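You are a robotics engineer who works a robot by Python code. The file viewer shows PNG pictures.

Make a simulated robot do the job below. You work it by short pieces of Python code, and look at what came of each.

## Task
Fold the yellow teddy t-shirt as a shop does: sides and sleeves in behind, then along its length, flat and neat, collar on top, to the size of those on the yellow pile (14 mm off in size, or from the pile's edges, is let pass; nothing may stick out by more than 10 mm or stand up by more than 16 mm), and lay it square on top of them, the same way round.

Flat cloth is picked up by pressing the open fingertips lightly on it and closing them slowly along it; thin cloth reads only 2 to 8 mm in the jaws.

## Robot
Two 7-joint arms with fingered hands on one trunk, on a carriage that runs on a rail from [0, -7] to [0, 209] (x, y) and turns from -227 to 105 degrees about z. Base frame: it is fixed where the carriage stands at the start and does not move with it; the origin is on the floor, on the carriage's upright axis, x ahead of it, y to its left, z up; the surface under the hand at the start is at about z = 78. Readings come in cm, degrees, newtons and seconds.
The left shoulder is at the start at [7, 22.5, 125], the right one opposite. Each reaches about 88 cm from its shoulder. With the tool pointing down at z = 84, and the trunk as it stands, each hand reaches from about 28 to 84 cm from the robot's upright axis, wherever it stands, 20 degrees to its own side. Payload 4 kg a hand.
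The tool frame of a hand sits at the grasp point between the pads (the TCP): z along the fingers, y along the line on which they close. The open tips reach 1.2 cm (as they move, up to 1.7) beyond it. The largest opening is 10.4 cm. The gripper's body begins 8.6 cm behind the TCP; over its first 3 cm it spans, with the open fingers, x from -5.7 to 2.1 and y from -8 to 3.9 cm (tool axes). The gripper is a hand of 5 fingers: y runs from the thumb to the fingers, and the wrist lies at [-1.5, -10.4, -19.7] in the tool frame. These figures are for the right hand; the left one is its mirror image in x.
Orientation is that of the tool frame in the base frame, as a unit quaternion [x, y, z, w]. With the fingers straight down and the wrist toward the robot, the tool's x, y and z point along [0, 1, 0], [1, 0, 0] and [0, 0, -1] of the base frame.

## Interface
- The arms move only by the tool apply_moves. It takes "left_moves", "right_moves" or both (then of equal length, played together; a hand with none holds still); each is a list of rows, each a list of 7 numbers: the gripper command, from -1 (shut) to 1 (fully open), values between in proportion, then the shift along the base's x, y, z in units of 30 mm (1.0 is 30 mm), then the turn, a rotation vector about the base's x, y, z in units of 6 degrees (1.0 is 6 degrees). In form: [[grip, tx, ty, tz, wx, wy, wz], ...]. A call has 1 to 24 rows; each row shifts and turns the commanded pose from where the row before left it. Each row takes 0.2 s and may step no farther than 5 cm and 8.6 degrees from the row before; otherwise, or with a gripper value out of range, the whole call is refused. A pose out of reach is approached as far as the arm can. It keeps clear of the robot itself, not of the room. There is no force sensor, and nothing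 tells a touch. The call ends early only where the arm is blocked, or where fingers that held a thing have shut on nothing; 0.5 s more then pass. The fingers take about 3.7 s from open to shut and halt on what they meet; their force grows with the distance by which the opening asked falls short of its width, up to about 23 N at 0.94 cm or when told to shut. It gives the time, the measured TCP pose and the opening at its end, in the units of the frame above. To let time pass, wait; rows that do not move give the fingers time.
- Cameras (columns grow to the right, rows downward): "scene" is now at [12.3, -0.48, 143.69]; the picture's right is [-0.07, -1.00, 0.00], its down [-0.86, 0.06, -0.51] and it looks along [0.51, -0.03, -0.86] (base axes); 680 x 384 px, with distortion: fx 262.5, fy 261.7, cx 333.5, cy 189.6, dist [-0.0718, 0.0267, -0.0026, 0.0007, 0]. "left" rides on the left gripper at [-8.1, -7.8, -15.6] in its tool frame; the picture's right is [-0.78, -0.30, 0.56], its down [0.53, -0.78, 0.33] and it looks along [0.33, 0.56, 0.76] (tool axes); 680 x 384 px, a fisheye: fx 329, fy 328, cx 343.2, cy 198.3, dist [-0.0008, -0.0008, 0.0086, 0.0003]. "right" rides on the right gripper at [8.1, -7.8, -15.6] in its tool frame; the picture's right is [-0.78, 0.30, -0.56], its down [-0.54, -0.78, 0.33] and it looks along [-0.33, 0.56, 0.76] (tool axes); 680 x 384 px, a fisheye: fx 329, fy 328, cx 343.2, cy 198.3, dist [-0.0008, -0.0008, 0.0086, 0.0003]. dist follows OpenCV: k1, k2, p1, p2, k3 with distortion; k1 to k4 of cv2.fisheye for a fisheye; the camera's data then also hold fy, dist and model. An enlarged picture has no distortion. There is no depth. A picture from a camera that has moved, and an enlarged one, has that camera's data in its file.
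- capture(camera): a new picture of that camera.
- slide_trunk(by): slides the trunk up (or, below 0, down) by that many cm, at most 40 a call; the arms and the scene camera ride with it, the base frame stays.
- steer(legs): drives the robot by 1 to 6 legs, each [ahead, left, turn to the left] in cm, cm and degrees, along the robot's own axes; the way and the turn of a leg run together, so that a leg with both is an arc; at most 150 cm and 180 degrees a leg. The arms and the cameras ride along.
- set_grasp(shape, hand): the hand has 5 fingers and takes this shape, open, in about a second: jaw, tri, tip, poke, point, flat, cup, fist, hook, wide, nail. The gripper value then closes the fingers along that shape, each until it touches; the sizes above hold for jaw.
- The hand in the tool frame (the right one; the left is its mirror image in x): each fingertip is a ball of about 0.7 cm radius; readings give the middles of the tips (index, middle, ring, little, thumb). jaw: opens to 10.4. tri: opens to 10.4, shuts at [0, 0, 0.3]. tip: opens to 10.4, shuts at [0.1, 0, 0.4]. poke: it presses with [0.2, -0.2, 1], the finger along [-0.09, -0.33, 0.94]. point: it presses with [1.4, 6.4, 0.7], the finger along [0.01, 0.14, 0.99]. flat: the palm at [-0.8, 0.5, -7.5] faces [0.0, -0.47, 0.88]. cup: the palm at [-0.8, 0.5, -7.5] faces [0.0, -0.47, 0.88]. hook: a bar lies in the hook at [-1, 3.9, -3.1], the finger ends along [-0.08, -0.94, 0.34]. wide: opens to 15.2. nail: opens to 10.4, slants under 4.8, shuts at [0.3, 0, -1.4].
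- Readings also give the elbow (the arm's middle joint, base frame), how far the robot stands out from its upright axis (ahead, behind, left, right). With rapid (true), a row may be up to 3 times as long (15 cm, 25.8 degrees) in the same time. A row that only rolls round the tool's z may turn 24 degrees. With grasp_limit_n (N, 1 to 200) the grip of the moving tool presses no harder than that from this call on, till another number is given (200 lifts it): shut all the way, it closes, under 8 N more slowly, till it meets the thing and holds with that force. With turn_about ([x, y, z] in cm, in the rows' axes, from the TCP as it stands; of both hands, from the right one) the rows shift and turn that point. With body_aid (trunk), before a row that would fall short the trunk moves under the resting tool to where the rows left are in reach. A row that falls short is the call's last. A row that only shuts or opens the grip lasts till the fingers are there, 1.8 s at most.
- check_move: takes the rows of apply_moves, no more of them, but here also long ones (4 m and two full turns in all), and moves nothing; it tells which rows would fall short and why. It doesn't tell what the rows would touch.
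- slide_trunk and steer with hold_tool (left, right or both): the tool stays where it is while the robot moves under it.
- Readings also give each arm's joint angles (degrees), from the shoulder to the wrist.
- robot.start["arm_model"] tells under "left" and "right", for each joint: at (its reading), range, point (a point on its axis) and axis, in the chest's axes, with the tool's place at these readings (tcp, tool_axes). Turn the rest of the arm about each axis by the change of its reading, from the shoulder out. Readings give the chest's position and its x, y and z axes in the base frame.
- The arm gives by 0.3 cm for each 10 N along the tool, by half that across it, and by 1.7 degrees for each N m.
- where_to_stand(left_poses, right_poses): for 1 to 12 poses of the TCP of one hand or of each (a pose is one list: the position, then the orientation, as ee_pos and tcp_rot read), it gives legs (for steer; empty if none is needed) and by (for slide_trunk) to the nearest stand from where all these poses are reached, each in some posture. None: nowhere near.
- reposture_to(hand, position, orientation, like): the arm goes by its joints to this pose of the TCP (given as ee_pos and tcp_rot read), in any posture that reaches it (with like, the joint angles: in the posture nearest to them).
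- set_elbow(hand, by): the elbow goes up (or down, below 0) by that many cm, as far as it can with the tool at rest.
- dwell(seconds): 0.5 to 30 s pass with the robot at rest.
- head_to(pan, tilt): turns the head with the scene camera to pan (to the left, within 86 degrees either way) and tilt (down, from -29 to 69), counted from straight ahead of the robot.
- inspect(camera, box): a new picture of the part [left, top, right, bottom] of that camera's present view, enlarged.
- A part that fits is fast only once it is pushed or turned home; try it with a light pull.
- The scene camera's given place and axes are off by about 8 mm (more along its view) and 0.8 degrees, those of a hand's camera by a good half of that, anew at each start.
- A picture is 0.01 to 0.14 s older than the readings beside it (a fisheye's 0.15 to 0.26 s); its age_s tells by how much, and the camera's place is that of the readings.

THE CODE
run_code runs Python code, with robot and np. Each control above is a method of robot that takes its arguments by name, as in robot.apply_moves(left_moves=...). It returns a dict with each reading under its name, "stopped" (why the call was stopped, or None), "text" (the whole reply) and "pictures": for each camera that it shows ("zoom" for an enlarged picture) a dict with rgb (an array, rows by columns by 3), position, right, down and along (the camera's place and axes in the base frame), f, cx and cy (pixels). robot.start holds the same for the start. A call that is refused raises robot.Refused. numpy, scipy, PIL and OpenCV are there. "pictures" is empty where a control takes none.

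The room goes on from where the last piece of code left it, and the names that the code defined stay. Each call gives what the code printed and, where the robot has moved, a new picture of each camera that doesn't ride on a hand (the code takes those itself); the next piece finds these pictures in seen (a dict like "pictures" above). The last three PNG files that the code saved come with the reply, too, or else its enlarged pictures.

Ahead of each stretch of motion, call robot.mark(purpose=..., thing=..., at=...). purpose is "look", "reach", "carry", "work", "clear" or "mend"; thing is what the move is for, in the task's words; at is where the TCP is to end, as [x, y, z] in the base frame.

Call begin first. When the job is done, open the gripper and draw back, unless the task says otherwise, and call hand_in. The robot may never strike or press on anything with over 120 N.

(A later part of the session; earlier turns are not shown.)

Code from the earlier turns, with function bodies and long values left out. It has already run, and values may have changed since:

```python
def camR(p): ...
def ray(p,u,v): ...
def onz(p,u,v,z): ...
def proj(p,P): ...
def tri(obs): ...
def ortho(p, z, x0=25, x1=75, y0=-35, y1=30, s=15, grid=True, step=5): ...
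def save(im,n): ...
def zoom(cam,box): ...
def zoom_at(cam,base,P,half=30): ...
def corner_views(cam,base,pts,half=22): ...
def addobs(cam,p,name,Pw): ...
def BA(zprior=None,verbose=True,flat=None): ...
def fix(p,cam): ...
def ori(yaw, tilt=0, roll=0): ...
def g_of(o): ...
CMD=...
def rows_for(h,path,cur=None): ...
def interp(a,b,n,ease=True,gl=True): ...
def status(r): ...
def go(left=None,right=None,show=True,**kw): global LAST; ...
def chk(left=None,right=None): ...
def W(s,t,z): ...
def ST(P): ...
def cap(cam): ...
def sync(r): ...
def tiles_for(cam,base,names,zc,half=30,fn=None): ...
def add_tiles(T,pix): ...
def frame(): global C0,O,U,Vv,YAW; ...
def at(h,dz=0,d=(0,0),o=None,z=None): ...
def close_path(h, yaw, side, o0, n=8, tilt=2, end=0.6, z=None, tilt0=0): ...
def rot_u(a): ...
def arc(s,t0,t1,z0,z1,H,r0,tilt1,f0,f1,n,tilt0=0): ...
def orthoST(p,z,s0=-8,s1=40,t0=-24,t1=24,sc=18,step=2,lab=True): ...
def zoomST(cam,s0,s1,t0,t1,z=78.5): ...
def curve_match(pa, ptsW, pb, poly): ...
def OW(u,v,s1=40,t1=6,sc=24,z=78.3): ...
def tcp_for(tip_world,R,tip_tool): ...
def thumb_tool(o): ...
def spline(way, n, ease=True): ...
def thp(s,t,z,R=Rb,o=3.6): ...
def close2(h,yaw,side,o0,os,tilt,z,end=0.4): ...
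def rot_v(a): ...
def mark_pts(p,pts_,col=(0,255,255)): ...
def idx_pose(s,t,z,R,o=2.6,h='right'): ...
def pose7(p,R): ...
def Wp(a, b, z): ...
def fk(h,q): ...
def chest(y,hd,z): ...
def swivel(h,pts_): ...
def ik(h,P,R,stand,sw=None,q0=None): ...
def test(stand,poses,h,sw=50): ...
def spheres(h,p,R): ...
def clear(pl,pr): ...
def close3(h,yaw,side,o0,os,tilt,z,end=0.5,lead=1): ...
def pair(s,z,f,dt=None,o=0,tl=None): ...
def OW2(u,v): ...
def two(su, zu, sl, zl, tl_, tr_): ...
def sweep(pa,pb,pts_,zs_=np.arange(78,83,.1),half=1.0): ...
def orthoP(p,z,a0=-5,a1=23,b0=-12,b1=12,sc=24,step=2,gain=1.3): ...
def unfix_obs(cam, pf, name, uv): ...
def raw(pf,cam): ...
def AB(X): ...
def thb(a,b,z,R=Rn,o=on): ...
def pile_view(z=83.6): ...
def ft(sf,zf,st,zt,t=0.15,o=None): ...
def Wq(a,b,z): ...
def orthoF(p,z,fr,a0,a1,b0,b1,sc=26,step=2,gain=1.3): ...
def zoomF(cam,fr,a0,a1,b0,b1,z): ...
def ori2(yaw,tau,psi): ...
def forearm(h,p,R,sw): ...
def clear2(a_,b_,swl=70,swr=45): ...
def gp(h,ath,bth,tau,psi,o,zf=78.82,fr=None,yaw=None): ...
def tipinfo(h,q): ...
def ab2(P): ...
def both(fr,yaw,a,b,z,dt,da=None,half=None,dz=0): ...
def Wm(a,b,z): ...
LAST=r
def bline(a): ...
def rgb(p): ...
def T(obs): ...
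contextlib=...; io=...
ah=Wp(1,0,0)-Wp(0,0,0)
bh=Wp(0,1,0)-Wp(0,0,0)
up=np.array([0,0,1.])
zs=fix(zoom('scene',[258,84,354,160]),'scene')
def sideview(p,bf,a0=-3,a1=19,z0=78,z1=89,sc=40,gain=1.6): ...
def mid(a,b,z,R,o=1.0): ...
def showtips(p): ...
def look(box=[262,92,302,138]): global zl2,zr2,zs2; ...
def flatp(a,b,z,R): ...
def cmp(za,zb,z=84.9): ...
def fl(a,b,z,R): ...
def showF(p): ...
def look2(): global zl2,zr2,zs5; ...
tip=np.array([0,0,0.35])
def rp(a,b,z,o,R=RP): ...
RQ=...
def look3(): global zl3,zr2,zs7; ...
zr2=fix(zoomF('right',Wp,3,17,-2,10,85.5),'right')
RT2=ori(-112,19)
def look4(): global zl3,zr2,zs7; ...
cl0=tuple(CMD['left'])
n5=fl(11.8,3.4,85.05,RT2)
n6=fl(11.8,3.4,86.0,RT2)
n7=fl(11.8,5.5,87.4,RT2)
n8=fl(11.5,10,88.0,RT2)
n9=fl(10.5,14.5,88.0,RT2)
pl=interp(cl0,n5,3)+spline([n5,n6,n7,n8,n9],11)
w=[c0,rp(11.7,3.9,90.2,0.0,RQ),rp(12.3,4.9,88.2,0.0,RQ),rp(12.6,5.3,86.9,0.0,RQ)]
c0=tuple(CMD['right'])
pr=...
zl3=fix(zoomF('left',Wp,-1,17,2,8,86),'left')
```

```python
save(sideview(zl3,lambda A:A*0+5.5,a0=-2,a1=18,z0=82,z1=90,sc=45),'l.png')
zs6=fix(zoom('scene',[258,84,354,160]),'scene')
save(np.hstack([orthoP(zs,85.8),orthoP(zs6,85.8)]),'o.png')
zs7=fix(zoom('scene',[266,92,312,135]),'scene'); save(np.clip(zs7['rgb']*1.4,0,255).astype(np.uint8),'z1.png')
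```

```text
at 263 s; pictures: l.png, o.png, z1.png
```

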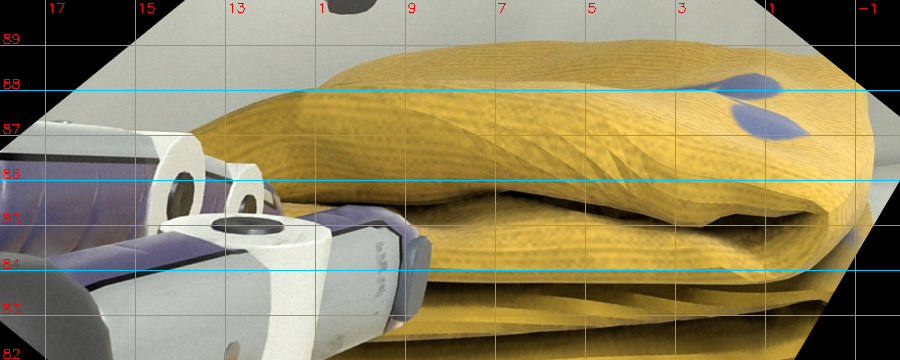

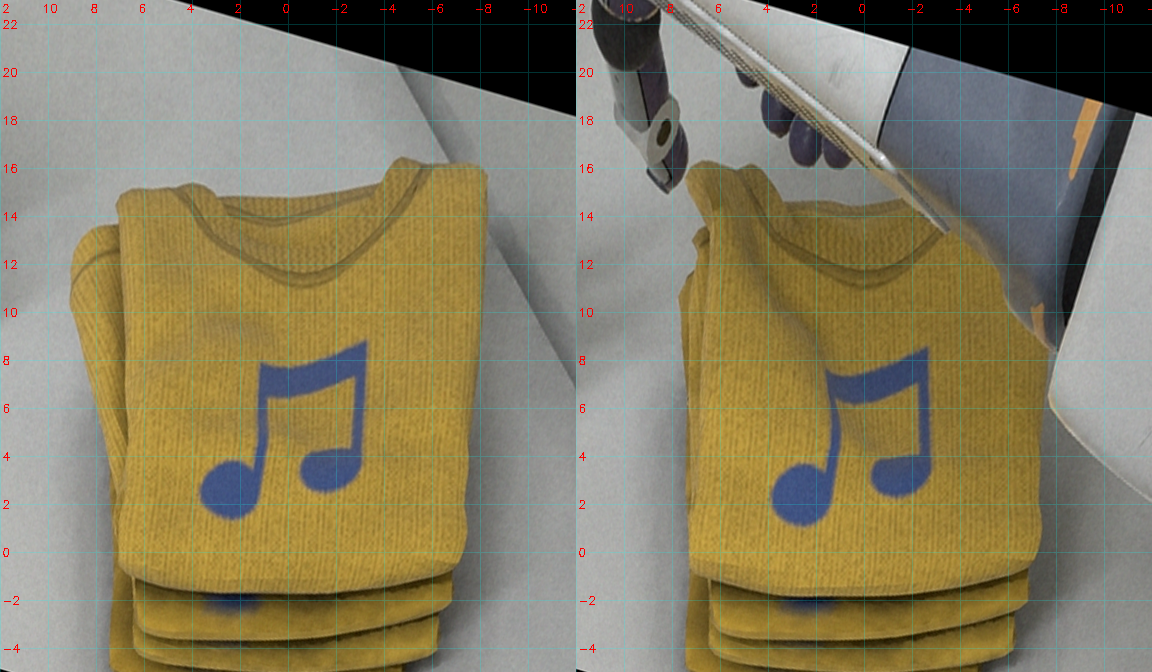

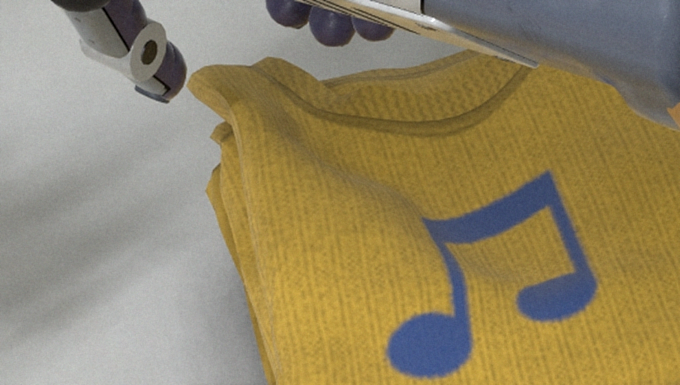

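```python
FTS=np.array(LAST['left_fingertips']); FTS[1]=[1.05,10.63,-1.96]
c0=tuple(CMD['right']); cl0=tuple(CMD['left'])
wr=[c0,(Wp(11.5,2.5,98),ori(-60,10,5),2.8),(Wp(14,-4,104),ori(-29,15),2.8)]
pr=spline(wr,12)
RT3=ori(-113,27)
t1=fl(9.4,8.0,90.0,RT3); t2=fl(9.3,1.8,89.4,RT3); t3=fl(9.3,2.0,87.8,RT3); t4=fl(9.3,2.5,86.6,RT3)
showF(t4)
pl=[cl0]*4+spline([cl0,t1,t2,t3,t4],16)
pr=pr+[pr[-1]]*(len(pl)-len(pr))
c=chk(pl,pr)
if 'every row is in reach' in c['text']:
    robot.mark(purpose="work",thing="pat the folded t-shirt flat on the pile",at=[float(v) for v in t4[0]])
    r=go(pl,pr)
    r=robot.dwell(seconds=0.6)
    t5=fl(9.3,2.6,88.2,RT3); t6=fl(9.3,6,90.0,RT3); t7=fl(9.0,14,90.5,RT2)
    r=go(spline([t4,t5,t6,t7],10),None)
def look5():
    global zs6,zl3,zr2
    zs6=fix(zoom('scene',[258,84,354,160]),'scene')
    zr2=fix(zoomF('right',Wp,-2,18,-9,9,86),'right')
    zl3=fix(zoomF('left',Wp,-1,17,-2,8,85),'left')
    save(np.hstack([orthoP(zs6,85.8),orthoP(zr2,85.8,gain=1.6)]),'o.png')
    save(np.clip(zs6['rgb']*1.3,0,255).astype(np.uint8),'z1.png')
    save(sideview(zl3,lambda A:A*0+6.0,a0=-2,a1=18,z0=80,z1=90,sc=45),'l.png')
look5()
```

```text
[([7.0, 3.4], 86.55), ([9.3, 2.5], 86.6), ([11.4, 3.7], 86.66), ([13.4, 6.4], 86.71), ([3.5, 7.6], 86.74)]
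every row is in reach
left fingertips at the last pose, as now bent (base frame): [[53.1, -27.4, 86.6], [54.8, -29.3, 86.3], [57.2, -29.3, 86.7], [60.2, -27.9, 86.8], [52.3, -22.1, 86.9]]
right fingertips at the last pose, as now bent (base frame): [[57.9, -37.7, 104.2], [57.1, -39.2, 104.2], [56.3, -40.6, 104.7], [55.4, -41.8, 105.8], [54.0, -36.2, 103.2]]
t 267.4 stopped None
left [57.14, -21.0, 80.08] err [-0.09 -0.09  0.05] [ 0.1  0.  -0. ] open 0.0 elbow [50.6, 22.1, 101.7]
    tips [[-1.16, 9.56, -2.45], [1.02, 10.42, -1.54], [3.31, 9.77, -2.47], [5.49, 7.59, -3.63], [-4.18, 5.61, -4.67]] z [86.59, 86.17, 86.7, 86.75, 86.79]
right [55.81, -37.18, 104.17] err [0.   0.01 0.17] [ 0.  -0.4 -0.1] open 2.82 elbow [10.3, -37.0, 117.2]
    tips [[0.63, 2.12, 0.5], [-1.12, 2.09, 0.38], [-2.69, 2.22, -0.01], [-4.33, 2.17, -1.21], [0.04, -2.2, 0.27]] z [104.25, 104.35, 104.76, 105.9, 103.33]
t 270.9 stopped None
left [62.61, -10.02, 85.27] err [-0.1  -0.12  0.08] [0.1 0.1 0.2] open 0.0 elbow [52.2, 30.3, 107.1]
    tips [[-1.16, 9.56, -2.45], [1.04, 10.35, -1.64], [3.31, 9.77, -2.47], [5.49, 7.59, -3.63], [-4.18, 5.61, -4.67]] z [90.69, 90.17, 90.76, 91.15, 91.51]
right [55.8, -37.16, 104.18] err [-0.01  0.03  0.18] [ 0.  -0.4 -0.1] open 2.82 elbow [10.3, -37.0, 117.2]
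    tips [[0.63, 2.12, 0.5], [-1.12, 2.09, 0.38], [-2.69, 2.22, -0.01], [-4.33, 2.17, -1.21], [0.04, -2.2, 0.27]] z [104.26, 104.36, 104.77, 105.91, 103.34]
at 271 s; pictures: scene, o.png, z1.png, l.png
```

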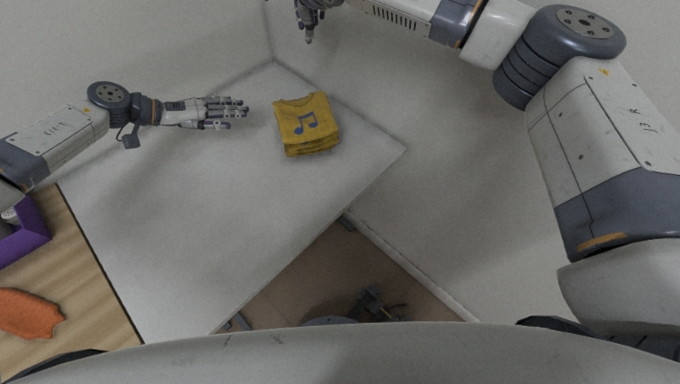

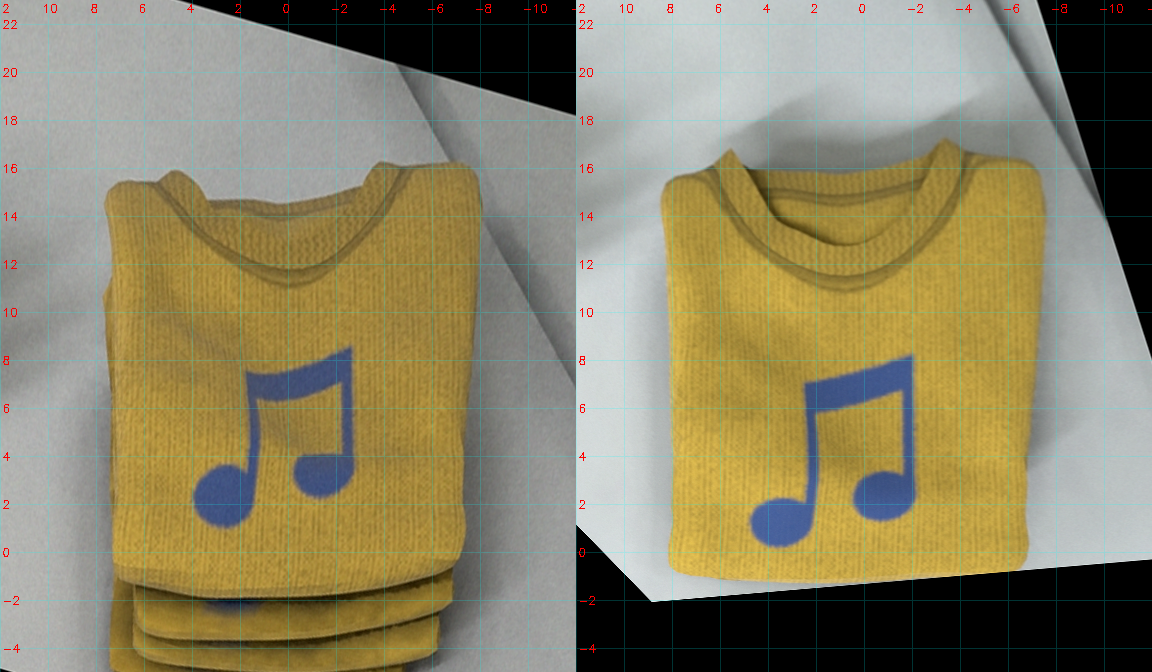

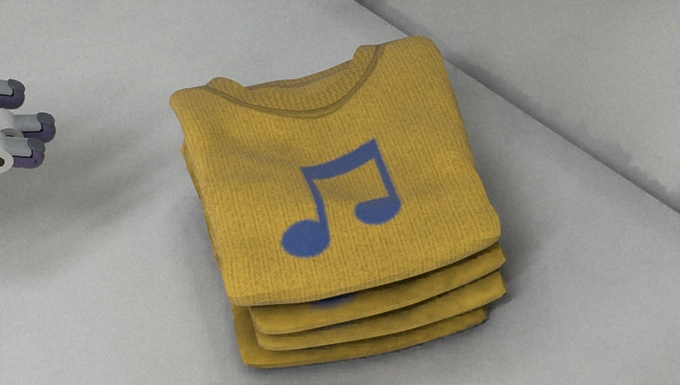

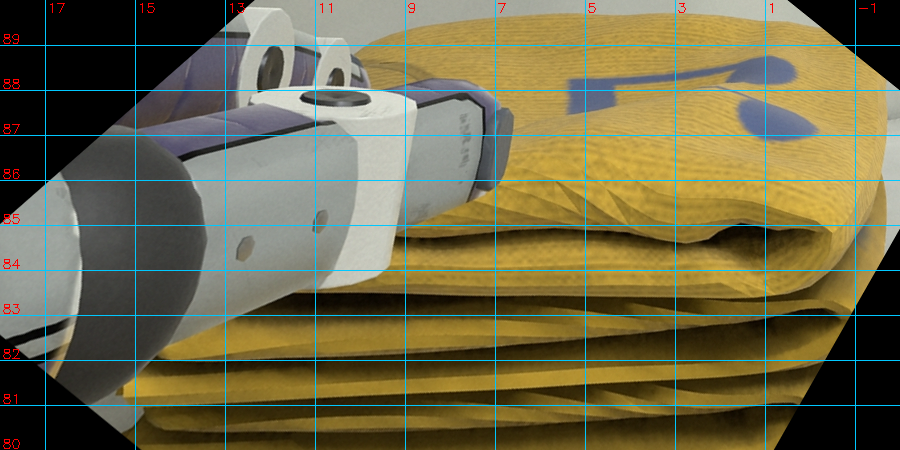

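```python
cl0=tuple(CMD['left'])
u1=fl(12.5,17,100.5,ori(-113,14))
pl=interp(cl0,u1,8)
c=chk(pl,None)
robot.mark(purpose="clear",thing="folded yellow teddy t-shirt on the pile",at=[float(v) for v in u1[0]])
r=go(pl,None)
zl3=fix(zoomF('left',Wp,-3,20,-9,10,83),'left')
zr2=fix(zoomF('right',Wp,-5,21,-11,11,85),'right')
zs6=fix(zoom('scene',[258,84,354,160]),'scene')
save(np.clip(zl3['rgb']*1.6,0,255).astype(np.uint8),'l.png'); save(np.clip(zr2['rgb']*1.5,0,255).astype(np.uint8),'r.png'); save(np.clip(zs6['rgb']*1.3,0,255).astype(np.uint8),'z1.png')
for p in (zl3,zr2,zs6): print(np.round(AB(p['position']),1),round(p['position'][2],1))
```

```text
every row is in reach
left fingertips at the last pose, as now bent (base frame): [[63.0, -16.3, 100.8], [64.7, -18.0, 100.2], [67.0, -18.2, 100.8], [70.0, -16.9, 101.5], [62.0, -11.1, 102.0]]
t 272.9 stopped None
left [67.46, -8.74, 96.11] err [-0.09 -0.12  0.08] [-0.1 -0.1  0. ] open 0.0 elbow [53.7, 28.7, 112.3]
    tips [[-1.16, 9.56, -2.45], [1.04, 10.35, -1.64], [3.31, 9.77, -2.47], [5.49, 7.59, -3.63], [-4.18, 5.61, -4.67]] z [100.8, 100.21, 100.88, 101.49, 101.99]
right [55.8, -37.18, 104.17] err [-0.01  0.01  0.17] [ 0.  -0.4 -0.1] open 2.82 elbow [10.3, -37.0, 117.2]
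    tips [[0.63, 2.12, 0.5], [-1.12, 2.09, 0.38], [-2.69, 2.22, -0.01], [-4.33, 2.17, -1.21], [0.04, -2.2, 0.27]] z [104.25, 104.35, 104.76, 105.9, 103.33]
[ 0.6 37.1] 109.1
[1.9 5.4] 118.6
[-46.2   8.6] 135.6
at 273 s; pictures: scene, l.png, r.png, z1.png
```

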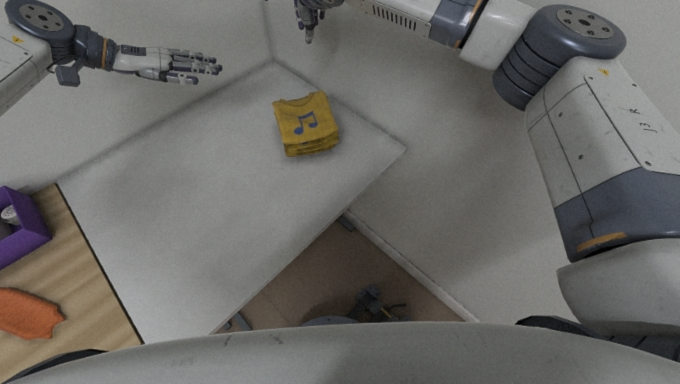

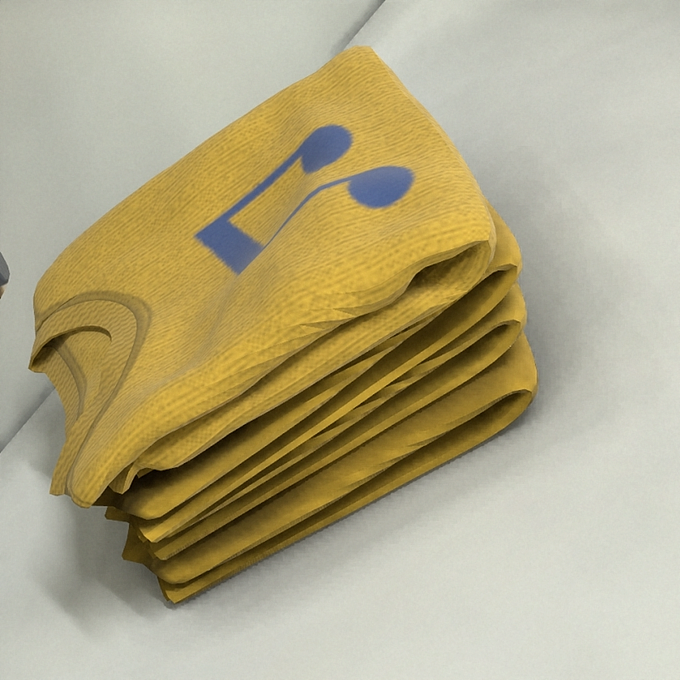

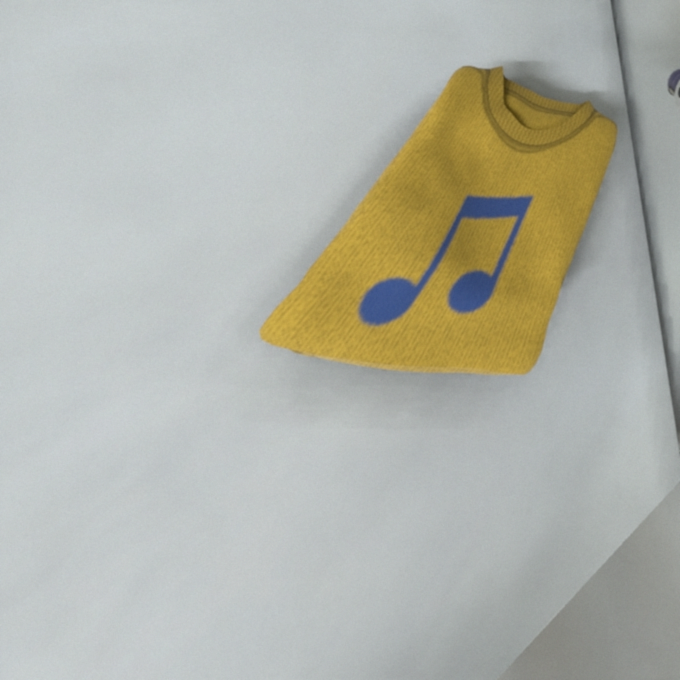

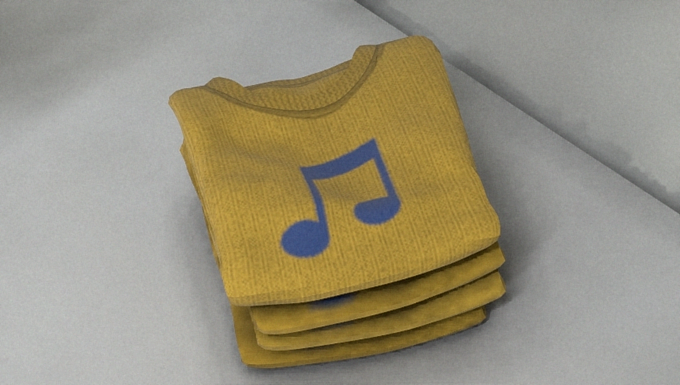

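```python
print('note TR',T([(zs6,375,138),(zl3,194,235)]),T([(zs6,375,138),(zr2,532,197)]))
print('note TL',T([(zs6,300,168),(zl3,238,274)]),T([(zs6,300,168),(zr2,468,196)]))
print('head L',T([(zs6,304,238),(zl3,381,187)]),T([(zs6,304,238),(zr2,388,302)]))
print('head R',T([(zs6,377,211),(zl3,326,148)]),T([(zs6,377,211),(zr2,471,292)]))
print('tipL',T([(zl3,51,493),(zr2,502,66)]),'tipR',T([(zl3,29,370),(zr2,589,102)]))
for z in (84.3,84.8,85.3,85.8):
    print(z,'L cam tipL',np.round(AB(onz(zl3,51,493,z)),2),'tipR',np.round(AB(onz(zl3,29,370,z)),2),'| R cam tipL',np.round(AB(onz(zr2,502,66,z)),2),'tipR',np.round(AB(onz(zr2,589,102,z)),2),'| scene tipL',np.round(AB(onz(zs6,217,77,z)),2),'tipR',np.round(AB(onz(zs6,361,46,z)),2))
print('near edge L cam',[np.round(AB(onz(zl3,u,v,85.3)),2) for u,v in((493,225),(470,170),(440,125),(405,88),(370,48))])
print('pile top near edge L cam',[np.round(AB(onz(zl3,u,v,82.6)),2) for u,v in((521,262),(510,232),(495,208))])
print('pile tips L cam', np.round(AB(onz(zl3,105,515,83.0)),2), np.round(AB(onz(zl3,121,556,79.3)),2))
print('near edge R cam',[np.round(AB(onz(zr2,u,v,85.3)),2) for u,v in((265,340),(330,359),(390,369),(450,373),(525,374))])
zl4=fix(zoomF('left',Wp,12,19,2,9,83),'left'); save(np.clip(zl4['rgb']*1.8,0,255).astype(np.uint8),'l.png')
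save(sideview(zl3,lambda A:A*0+6.8,a0=-3,a1=19,z0=77,z1=90,sc=45),'l2.png')
save(orthoP(zr2,85.5,gain=1.5,sc=30),'o.png')
```

```text
note TR (array([ 7.96, -2.57]), 86.08, ([0.18922906645072243, 0.18922906645073542],)) (array([ 8.12, -2.31]), 86.1, ([0.33838563728475324, 0.33838563728474375],))
note TL (array([6.74, 1.86]), 86.28, ([0.11638153176662715, 0.11638153176663549],)) (array([6.95, 2.11]), 86.23, ([0.3095932784343971, 0.30959327843440787],))
head L (array([1.3 , 2.88]), 86.66, ([0.17811673026977526, 0.17811673026977828],)) (array([1.19, 3.14]), 87.0, ([0.3048210791906357, 0.3048210791906364],))
head R (array([ 2.21, -1.2 ]), 86.59, ([0.13332213165740872, 0.13332213165741744],)) (array([ 2.28, -0.98]), 86.64, ([0.27681906603530965, 0.27681906603529277],))
tipL (array([16.64,  5.48]), 85.33, ([0.35920318869540374, 0.35920318869539153],)) tipR (array([17.41, -3.8 ]), 84.57, ([0.2693751234188884, 0.269375123418889],))
84.3 L cam tipL [16.89  4.27] tipR [17.28 -4.12] | R cam tipL [17.49  5.53] tipR [17.83 -3.86] | scene tipL [17.74  4.5 ] tipR [18.04 -4.25]
84.8 L cam tipL [16.56  4.93] tipR [16.94 -3.28] | R cam tipL [17.27  5.53] tipR [17.6  -3.73] | scene tipL [17.11  4.54] tipR [17.42 -4.13]
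85.3 L cam tipL [16.23  5.59] tipR [16.61 -2.45] | R cam tipL [17.04  5.53] tipR [17.37 -3.6 ] | scene tipL [16.49  4.58] tipR [16.79 -4.  ]
85.8 L cam tipL [15.91  6.25] tipR [16.27 -1.62] | R cam tipL [16.81  5.53] tipR [17.14 -3.46] | scene tipL [15.87  4.62] tipR [16.17 -3.88]
near edge L cam [array([-0.99,  6.28]), array([-1.34,  3.18]), array([-1.37, -0.04]), array([-1.12, -3.4 ]), array([-0.91, -7.39])]
pile top near edge L cam [array([-1.25,  5.25]), array([-1.48,  3.61]), array([-1.52,  2.04])]
pile tips L cam [15.41  5.56] [17.06  3.91]
near edge R cam [array([-0.89,  7.61]), array([-1.23,  4.4 ]), array([-1.31,  1.35]), array([-1.18, -1.9 ]), array([-0.83, -6.49])]
at 273 s; pictures: l.png, l2.png, o.png
```

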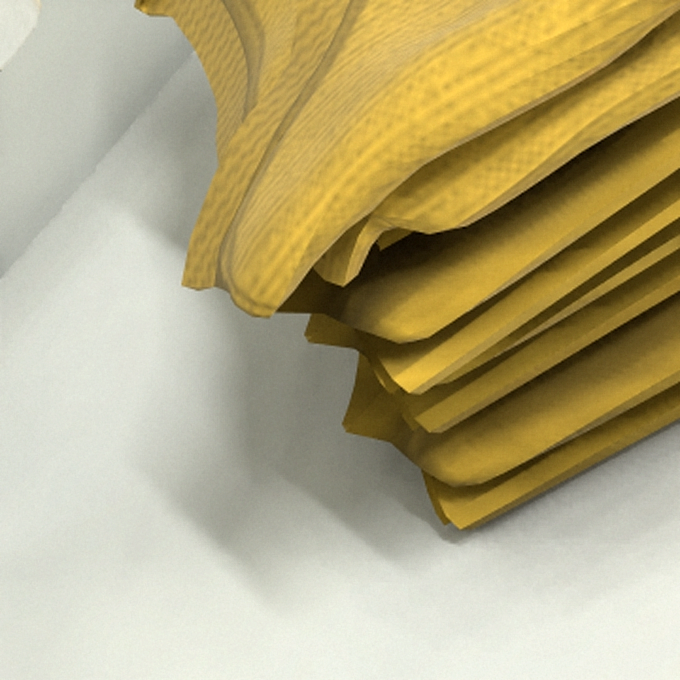

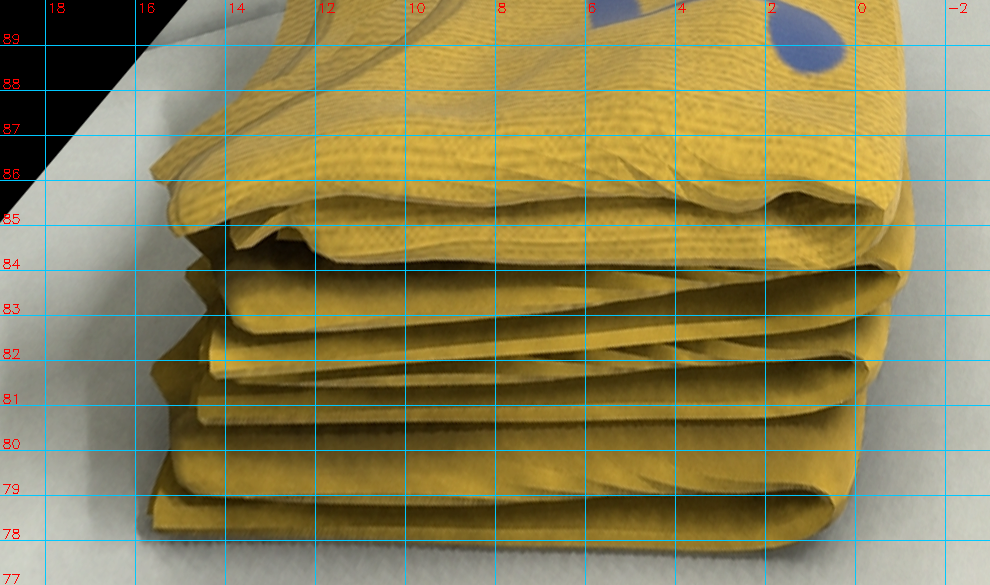

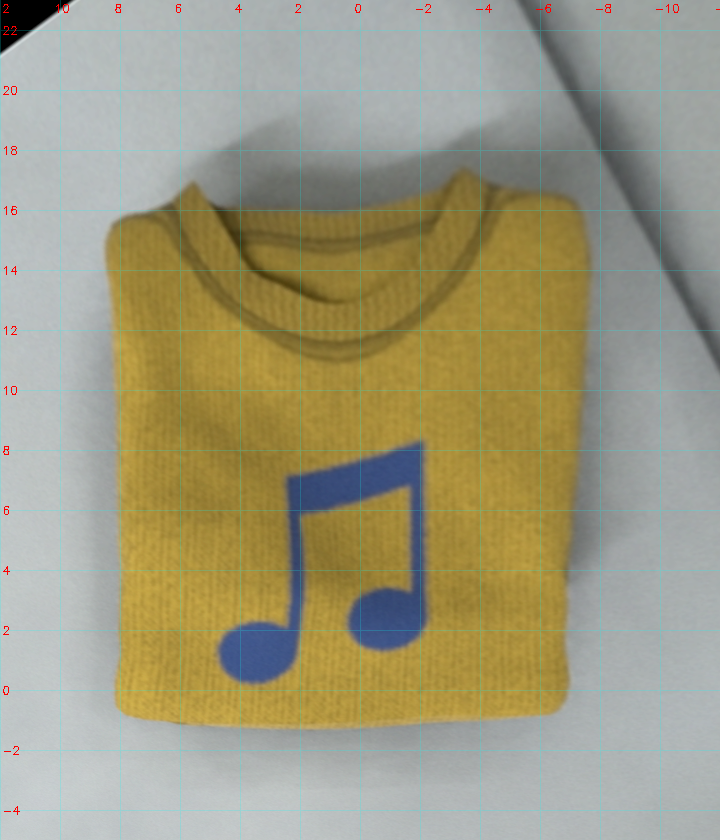

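```python
za=fix(zoomF('right',Wp,12,19,-10,-2,85),'right'); zb=fix(zoom('scene',[302,86,334,110]),'scene'); zc=fix(zoomF('left',Wp,12,19,-10,-2,85),'left')
save(np.clip(za['rgb']*1.6,0,255).astype(np.uint8),'r.png'); save(np.clip(zb['rgb']*1.4,0,255).astype(np.uint8),'z1.png'); save(np.clip(zc['rgb']*1.7,0,255).astype(np.uint8),'l.png')
MT=np.array([-1.1,5.9,0.4])
def rm(a,b,z,R,o=10.4): return (Wp(a,b,z)-R.apply(MT),R,o)
for yaw,tilt in((-29,-13),(-29,-10),(-29,-7)):
    R=ori(yaw,tilt)
    way=[tuple(CMD['right']),rm(18.0,-7.0,90,R),rm(17.8,-7.1,84.9,R),rm(15.9,-7.0,84.9,R)]
    with contextlib.redirect_stdout(io.StringIO()):
        c=chk(None,spline(way,16))
    print(yaw,tilt,c['text'][:260].replace('\n',' | '))
```

```text
-29 -13 every row is in reach | right fingertips at the last pose, as now bent (base frame): [[53.5, -37.4, 85.8], [52.7, -38.9, 85.8], [52.1, -40.4, 86.2], [51.6, -42.0, 87.4], [49.6, -35.9, 86.9]]
-29 -10 every row is in reach | right fingertips at the last pose, as now bent (base frame): [[53.5, -37.4, 85.6], [52.7, -38.9, 85.6], [52.1, -40.4, 86.0], [51.6, -41.9, 87.2], [49.6, -35.9, 86.5]]
-29 -7 every row is in reach | right fingertips at the last pose, as now bent (base frame): [[53.5, -37.4, 85.4], [52.7, -38.9, 85.4], [52.0, -40.4, 85.8], [51.5, -41.9, 87.0], [49.5, -35.9, 86.1]]
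at 273 s; pictures: scene, r.png, z1.png, l.png
```

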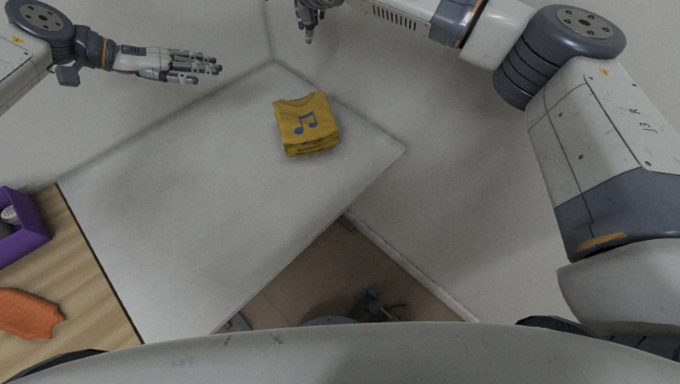

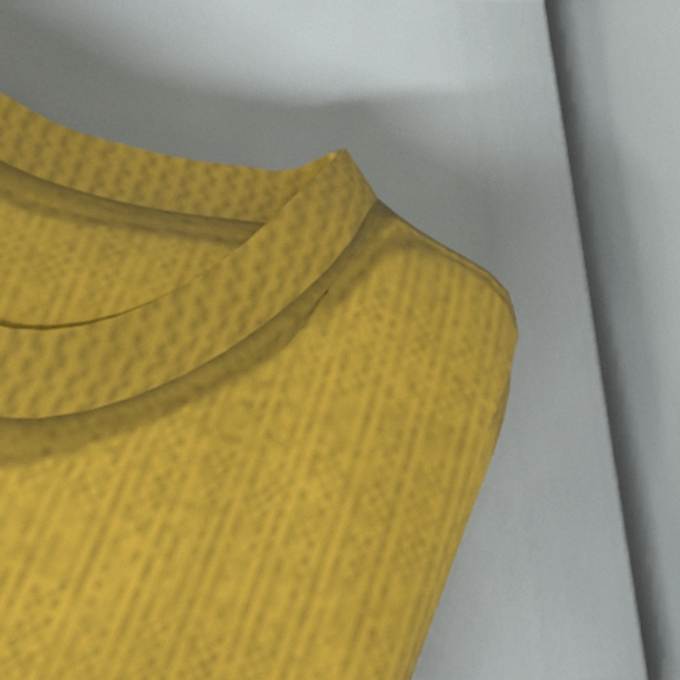

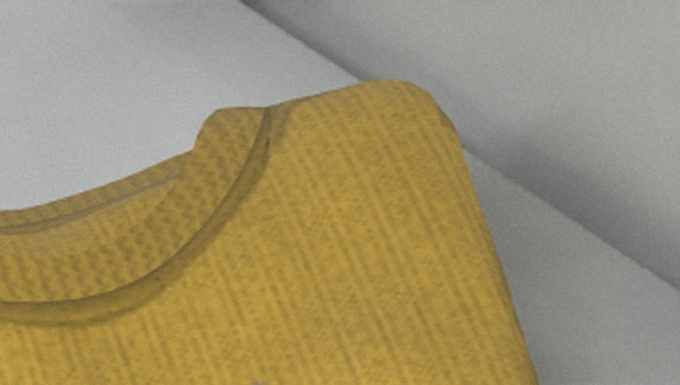

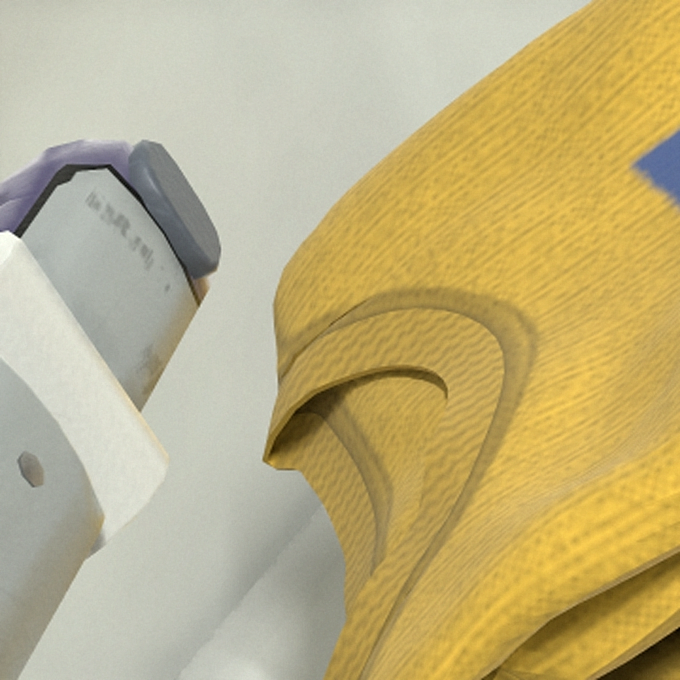

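```python
print('seam',T([(za,378,201),(zb,270,107)]),T([(zb,270,107),(zc,279,385)]),T([(za,378,201),(zc,279,385)]))
print('corner',T([(za,497,280),(zb,405,83)]),T([(zb,405,83),(zc,275,297)]),T([(za,497,280),(zc,275,297)]))
print('tip',T([(za,344,150),(zc,263,460)]),T([(zb,218,110),(zc,263,460)]))
```

```text
seam (array([17.23, -4.85]), 84.74, ([0.2592061331528282, 0.25920613315282653],)) (array([16.3 , -4.87]), 85.29, ([0.21558030527877672, 0.21558030527875455],)) (array([16.39, -4.36]), 85.52, ([0.40600219117342573, 0.40600219117344666],))
corner (array([16.73, -7.42]), 85.03, ([0.36154887939793073, 0.3615488793979155],)) (array([16.05, -7.56]), 85.45, ([0.22165226836895682, 0.2216522683689574],)) (array([15.98, -6.76]), 85.77, ([0.3245764146238492, 0.3245764146238495],))
tip (array([17.38, -3.68]), 84.75, ([0.3320378534948464, 0.33203785349485415],)) (array([17.31, -4.03]), 84.64, ([0.22112187994539995, 0.22112187994540328],))
at 273 s; pictures: none, as the robot has not moved
```

```python
R=ori(-27,-13)
k0=rm(18.0,-7.25,84.95,R); k1=rm(15.8,-7.05,84.95,R)
c0=tuple(CMD['right'])
ap=spline([c0,rm(18.3,-6.5,95,ori(-28,-2),7.5),rm(18.2,-7.2,88,R),k0],15)
pr=ap+interp(k0,k1,8)
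c=chk(None,pr)
if 'every row is in reach' in c['text']:
    robot.mark(purpose="work",thing="square the right shoulder of the folded t-shirt with the pile",at=[float(v) for v in k1[0]])
    r=go(None,pr,grasp_limit_n=9)
    zs8=fix(zoom('scene',[258,84,354,160]),'scene')
    zr8=fix(zoomF('right',Wp,5,19,-10,5,85),'right'); zl8=fix(zoomF('left',Wp,-3,20,-9,10,83),'left')
    save(np.hstack([orthoP(zs6,85.8),orthoP(zs8,85.8)]),'o.png')
    save(np.clip(zr8['rgb']*1.6,0,255).astype(np.uint8),'r.png'); save(np.clip(zl8['rgb']*1.6,0,255).astype(np.uint8),'l.png')
```

```text
every row is in reach
right fingertips at the last pose, as now bent (base frame): [[53.3, -37.5, 85.9], [52.6, -39.0, 85.9], [52.0, -40.6, 86.3], [51.6, -42.1, 87.4], [49.4, -36.2, 87.0]]
t 277.8 stopped None
left [67.47, -8.76, 96.12] err [-0.08 -0.14  0.09] [-0.1 -0.1  0. ] open 0.0 elbow [53.7, 28.6, 112.2]
    tips [[-1.16, 9.56, -2.45], [1.04, 10.35, -1.64], [3.31, 9.77, -2.47], [5.49, 7.59, -3.63], [-4.18, 5.61, -4.67]] z [100.81, 100.22, 100.89, 101.5, 102.0]
right [51.38, -37.21, 86.78] err [ 0.02 -0.03  0.11] [-0.1 -0.2  0.1] open 9.81 elbow [13.7, -33.5, 111.2]
    tips [[0.55, 5.74, 0.27], [-1.04, 5.92, 0.35], [-2.77, 5.98, 0.0], [-4.31, 5.65, -1.92], [-0.02, -5.96, 0.17]] z [85.25, 85.13, 85.46, 87.4, 87.93]
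at 278 s; pictures: scene, o.png, r.png, l.png
```

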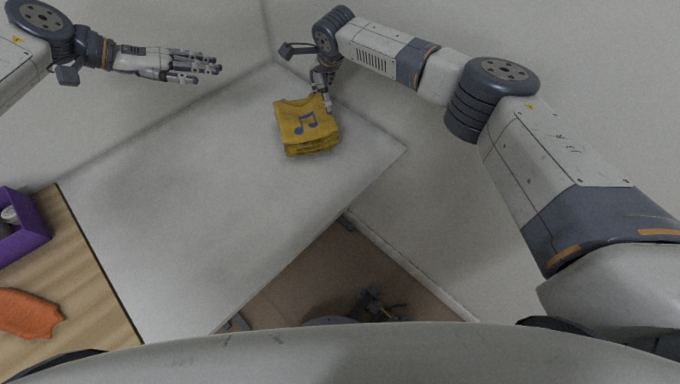

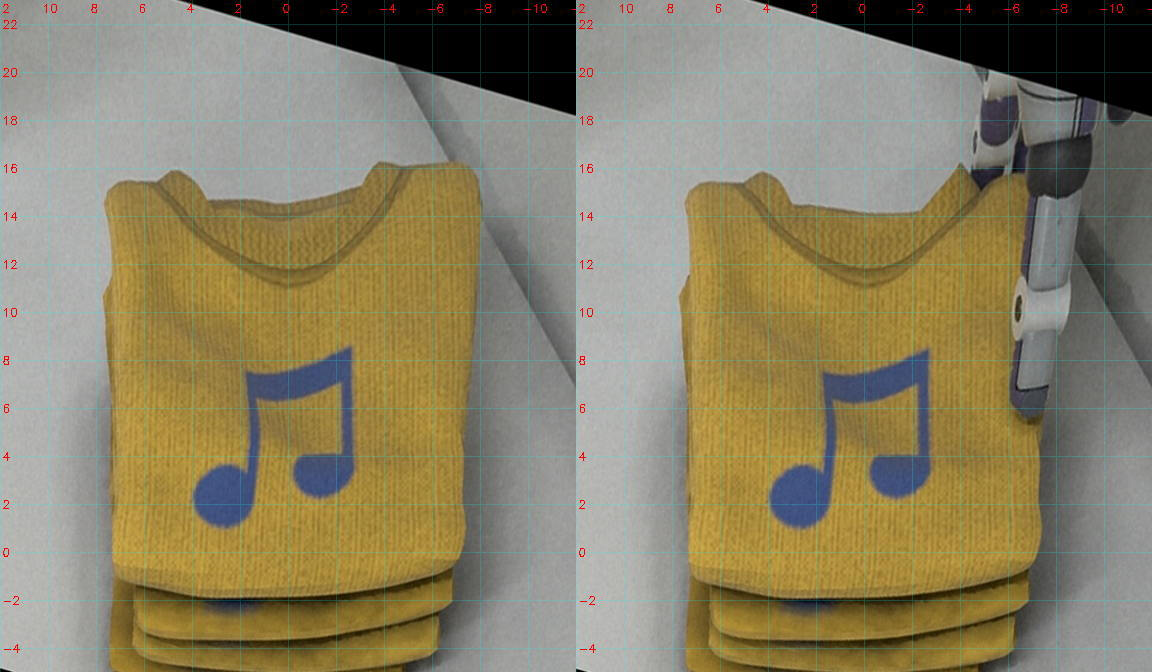

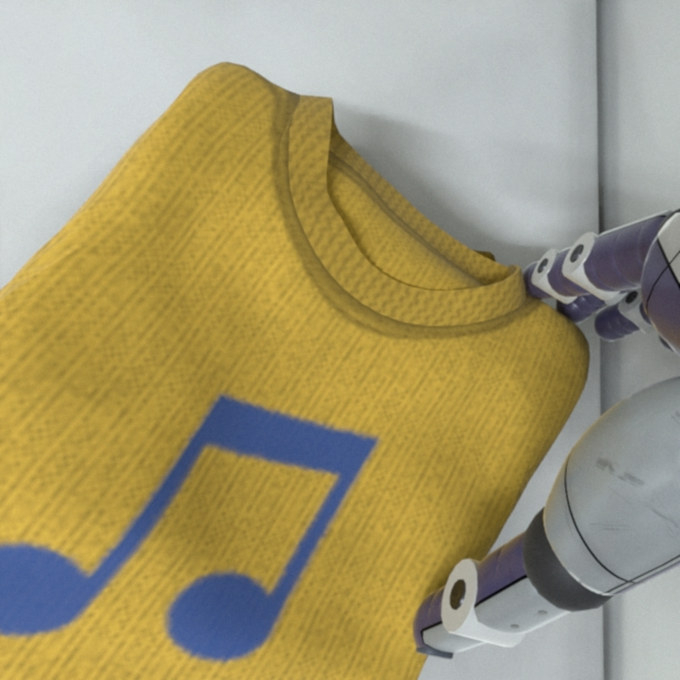

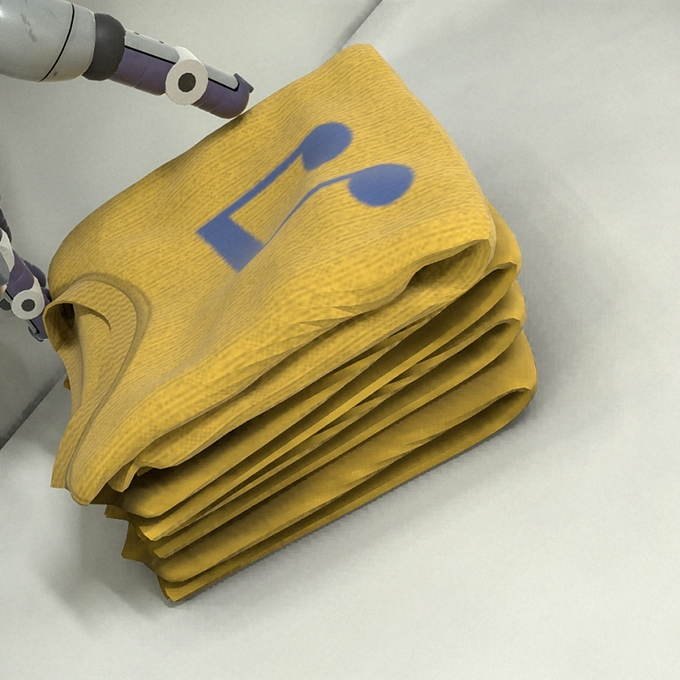

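```python
za=fix(zoomF('right',Wp,13,19,-8,-1,84.5),'right'); zc=fix(zoomF('left',Wp,13,19,-8,-1,84.5),'left')
save(np.clip(za['rgb']*1.8,0,255).astype(np.uint8),'r.png'); save(np.clip(zc['rgb']*1.8,0,255).astype(np.uint8),'l.png')
print(T([(zr8,490,252),(zl8,65,385)]), 'packet tipR',T([(zr8,517,267),(zl8,44,312)]),'packet tipL',T([(zr8,332,97),(zl8,51,486)]))
for z in (82.5,83,83.5,84):
    print(z,np.round(AB(onz(zr8,490,252,z)),2),np.round(AB(onz(zl8,65,385,z)),2))
print(np.round(AB(zr8['position']),1),zr8['position'][2])
```

```text
(array([16.48, -2.9 ]), 83.57, ([0.3757212229038823, 0.375721222903878],)) packet tipR (array([14.95, -3.08]), 86.93, ([0.3699707424394619, 0.369970742439477],)) packet tipL (array([16.63,  5.07]), 85.39, ([0.3809809102690594, 0.3809809102690684],))
82.5 [17.44 -3.22] [16.68 -4.34]
83 [17.19 -3.08] [16.38 -3.56]
83.5 [16.93 -2.94] [16.08 -2.78]
84 [16.68 -2.8 ] [15.78 -2.  ]
[5.9 3.1] 105.19529809641243
at 278 s; pictures: r.png, l.png
```

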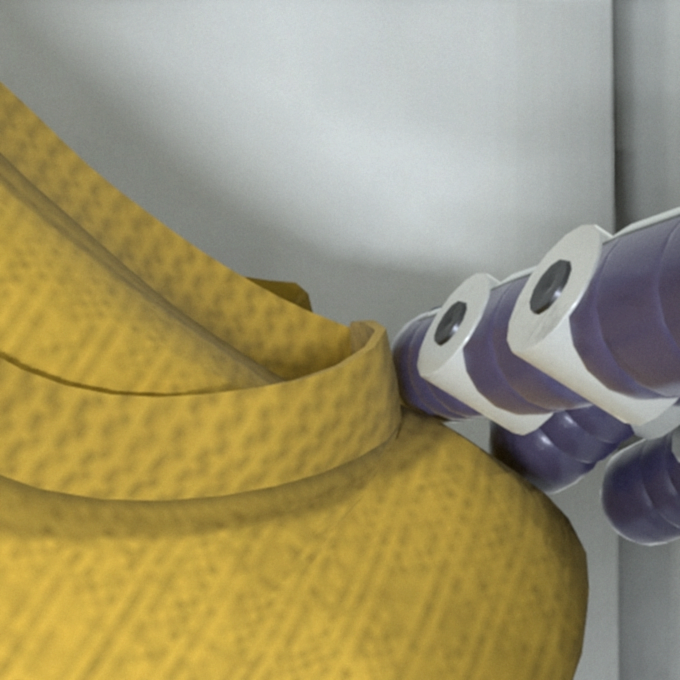

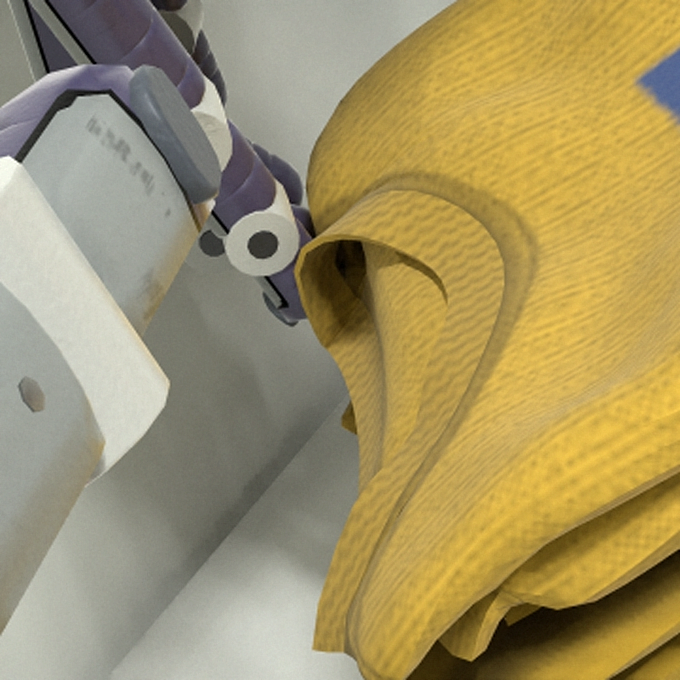

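```python
k2=rm(17.9,-7.15,85.0,R); k3=rm(18.4,-7.0,88.5,R); k4=(Wp(14,-4,104),ori(-29,15),10.4)
pr=interp(k1,k2,6)+spline([k2,k3,rm(18.8,-6.0,96,ori(-28,-1)),k4],11)
c=chk(None,pr)
robot.mark(purpose="clear",thing="folded yellow teddy t-shirt on the pile",at=[float(v) for v in k4[0]])
r=go(None,pr)
zs9=fix(zoom('scene',[258,84,354,160]),'scene')
zr9=fix(zoomF('right',Wp,-5,21,-11,11,85),'right'); zl9=fix(zoomF('left',Wp,-3,20,-9,10,83),'left')
save(np.hstack([orthoP(zs9,85.8),orthoP(zr9,85.5,gain=1.5)]),'o.png')
save(np.clip(zs9['rgb']*1.3,0,255).astype(np.uint8),'z1.png'); save(np.clip(zl9['rgb']*1.6,0,255).astype(np.uint8),'l.png')
```

```text
every row is in reach
right fingertips at the last pose, as now bent (base frame): [[61.0, -39.4, 105.3], [60.3, -41.0, 105.2], [59.4, -42.4, 105.6], [58.1, -43.4, 107.4], [50.8, -34.5, 102.4]]
t 281.6 stopped None
left [67.48, -8.74, 96.11] err [-0.07 -0.12  0.08] [-0.1 -0.1  0. ] open 0.0 elbow [53.7, 28.6, 112.2]
    tips [[-1.16, 9.56, -2.45], [1.04, 10.35, -1.64], [3.31, 9.77, -2.47], [5.49, 7.59, -3.63], [-4.18, 5.61, -4.67]] z [100.8, 100.21, 100.88, 101.49, 101.99]
right [55.76, -37.19, 104.12] err [-0.05 -0.    0.12] [-0.1  0.1 -0.2] open 9.81 elbow [10.4, -37.0, 117.7]
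    tips [[0.55, 5.74, 0.27], [-1.04, 5.92, 0.35], [-2.77, 5.98, 0.0], [-4.31, 5.65, -1.92], [-0.02, -5.96, 0.17]] z [105.34, 105.31, 105.67, 107.45, 102.42]
at 282 s; pictures: scene, o.png, z1.png, l.png
```

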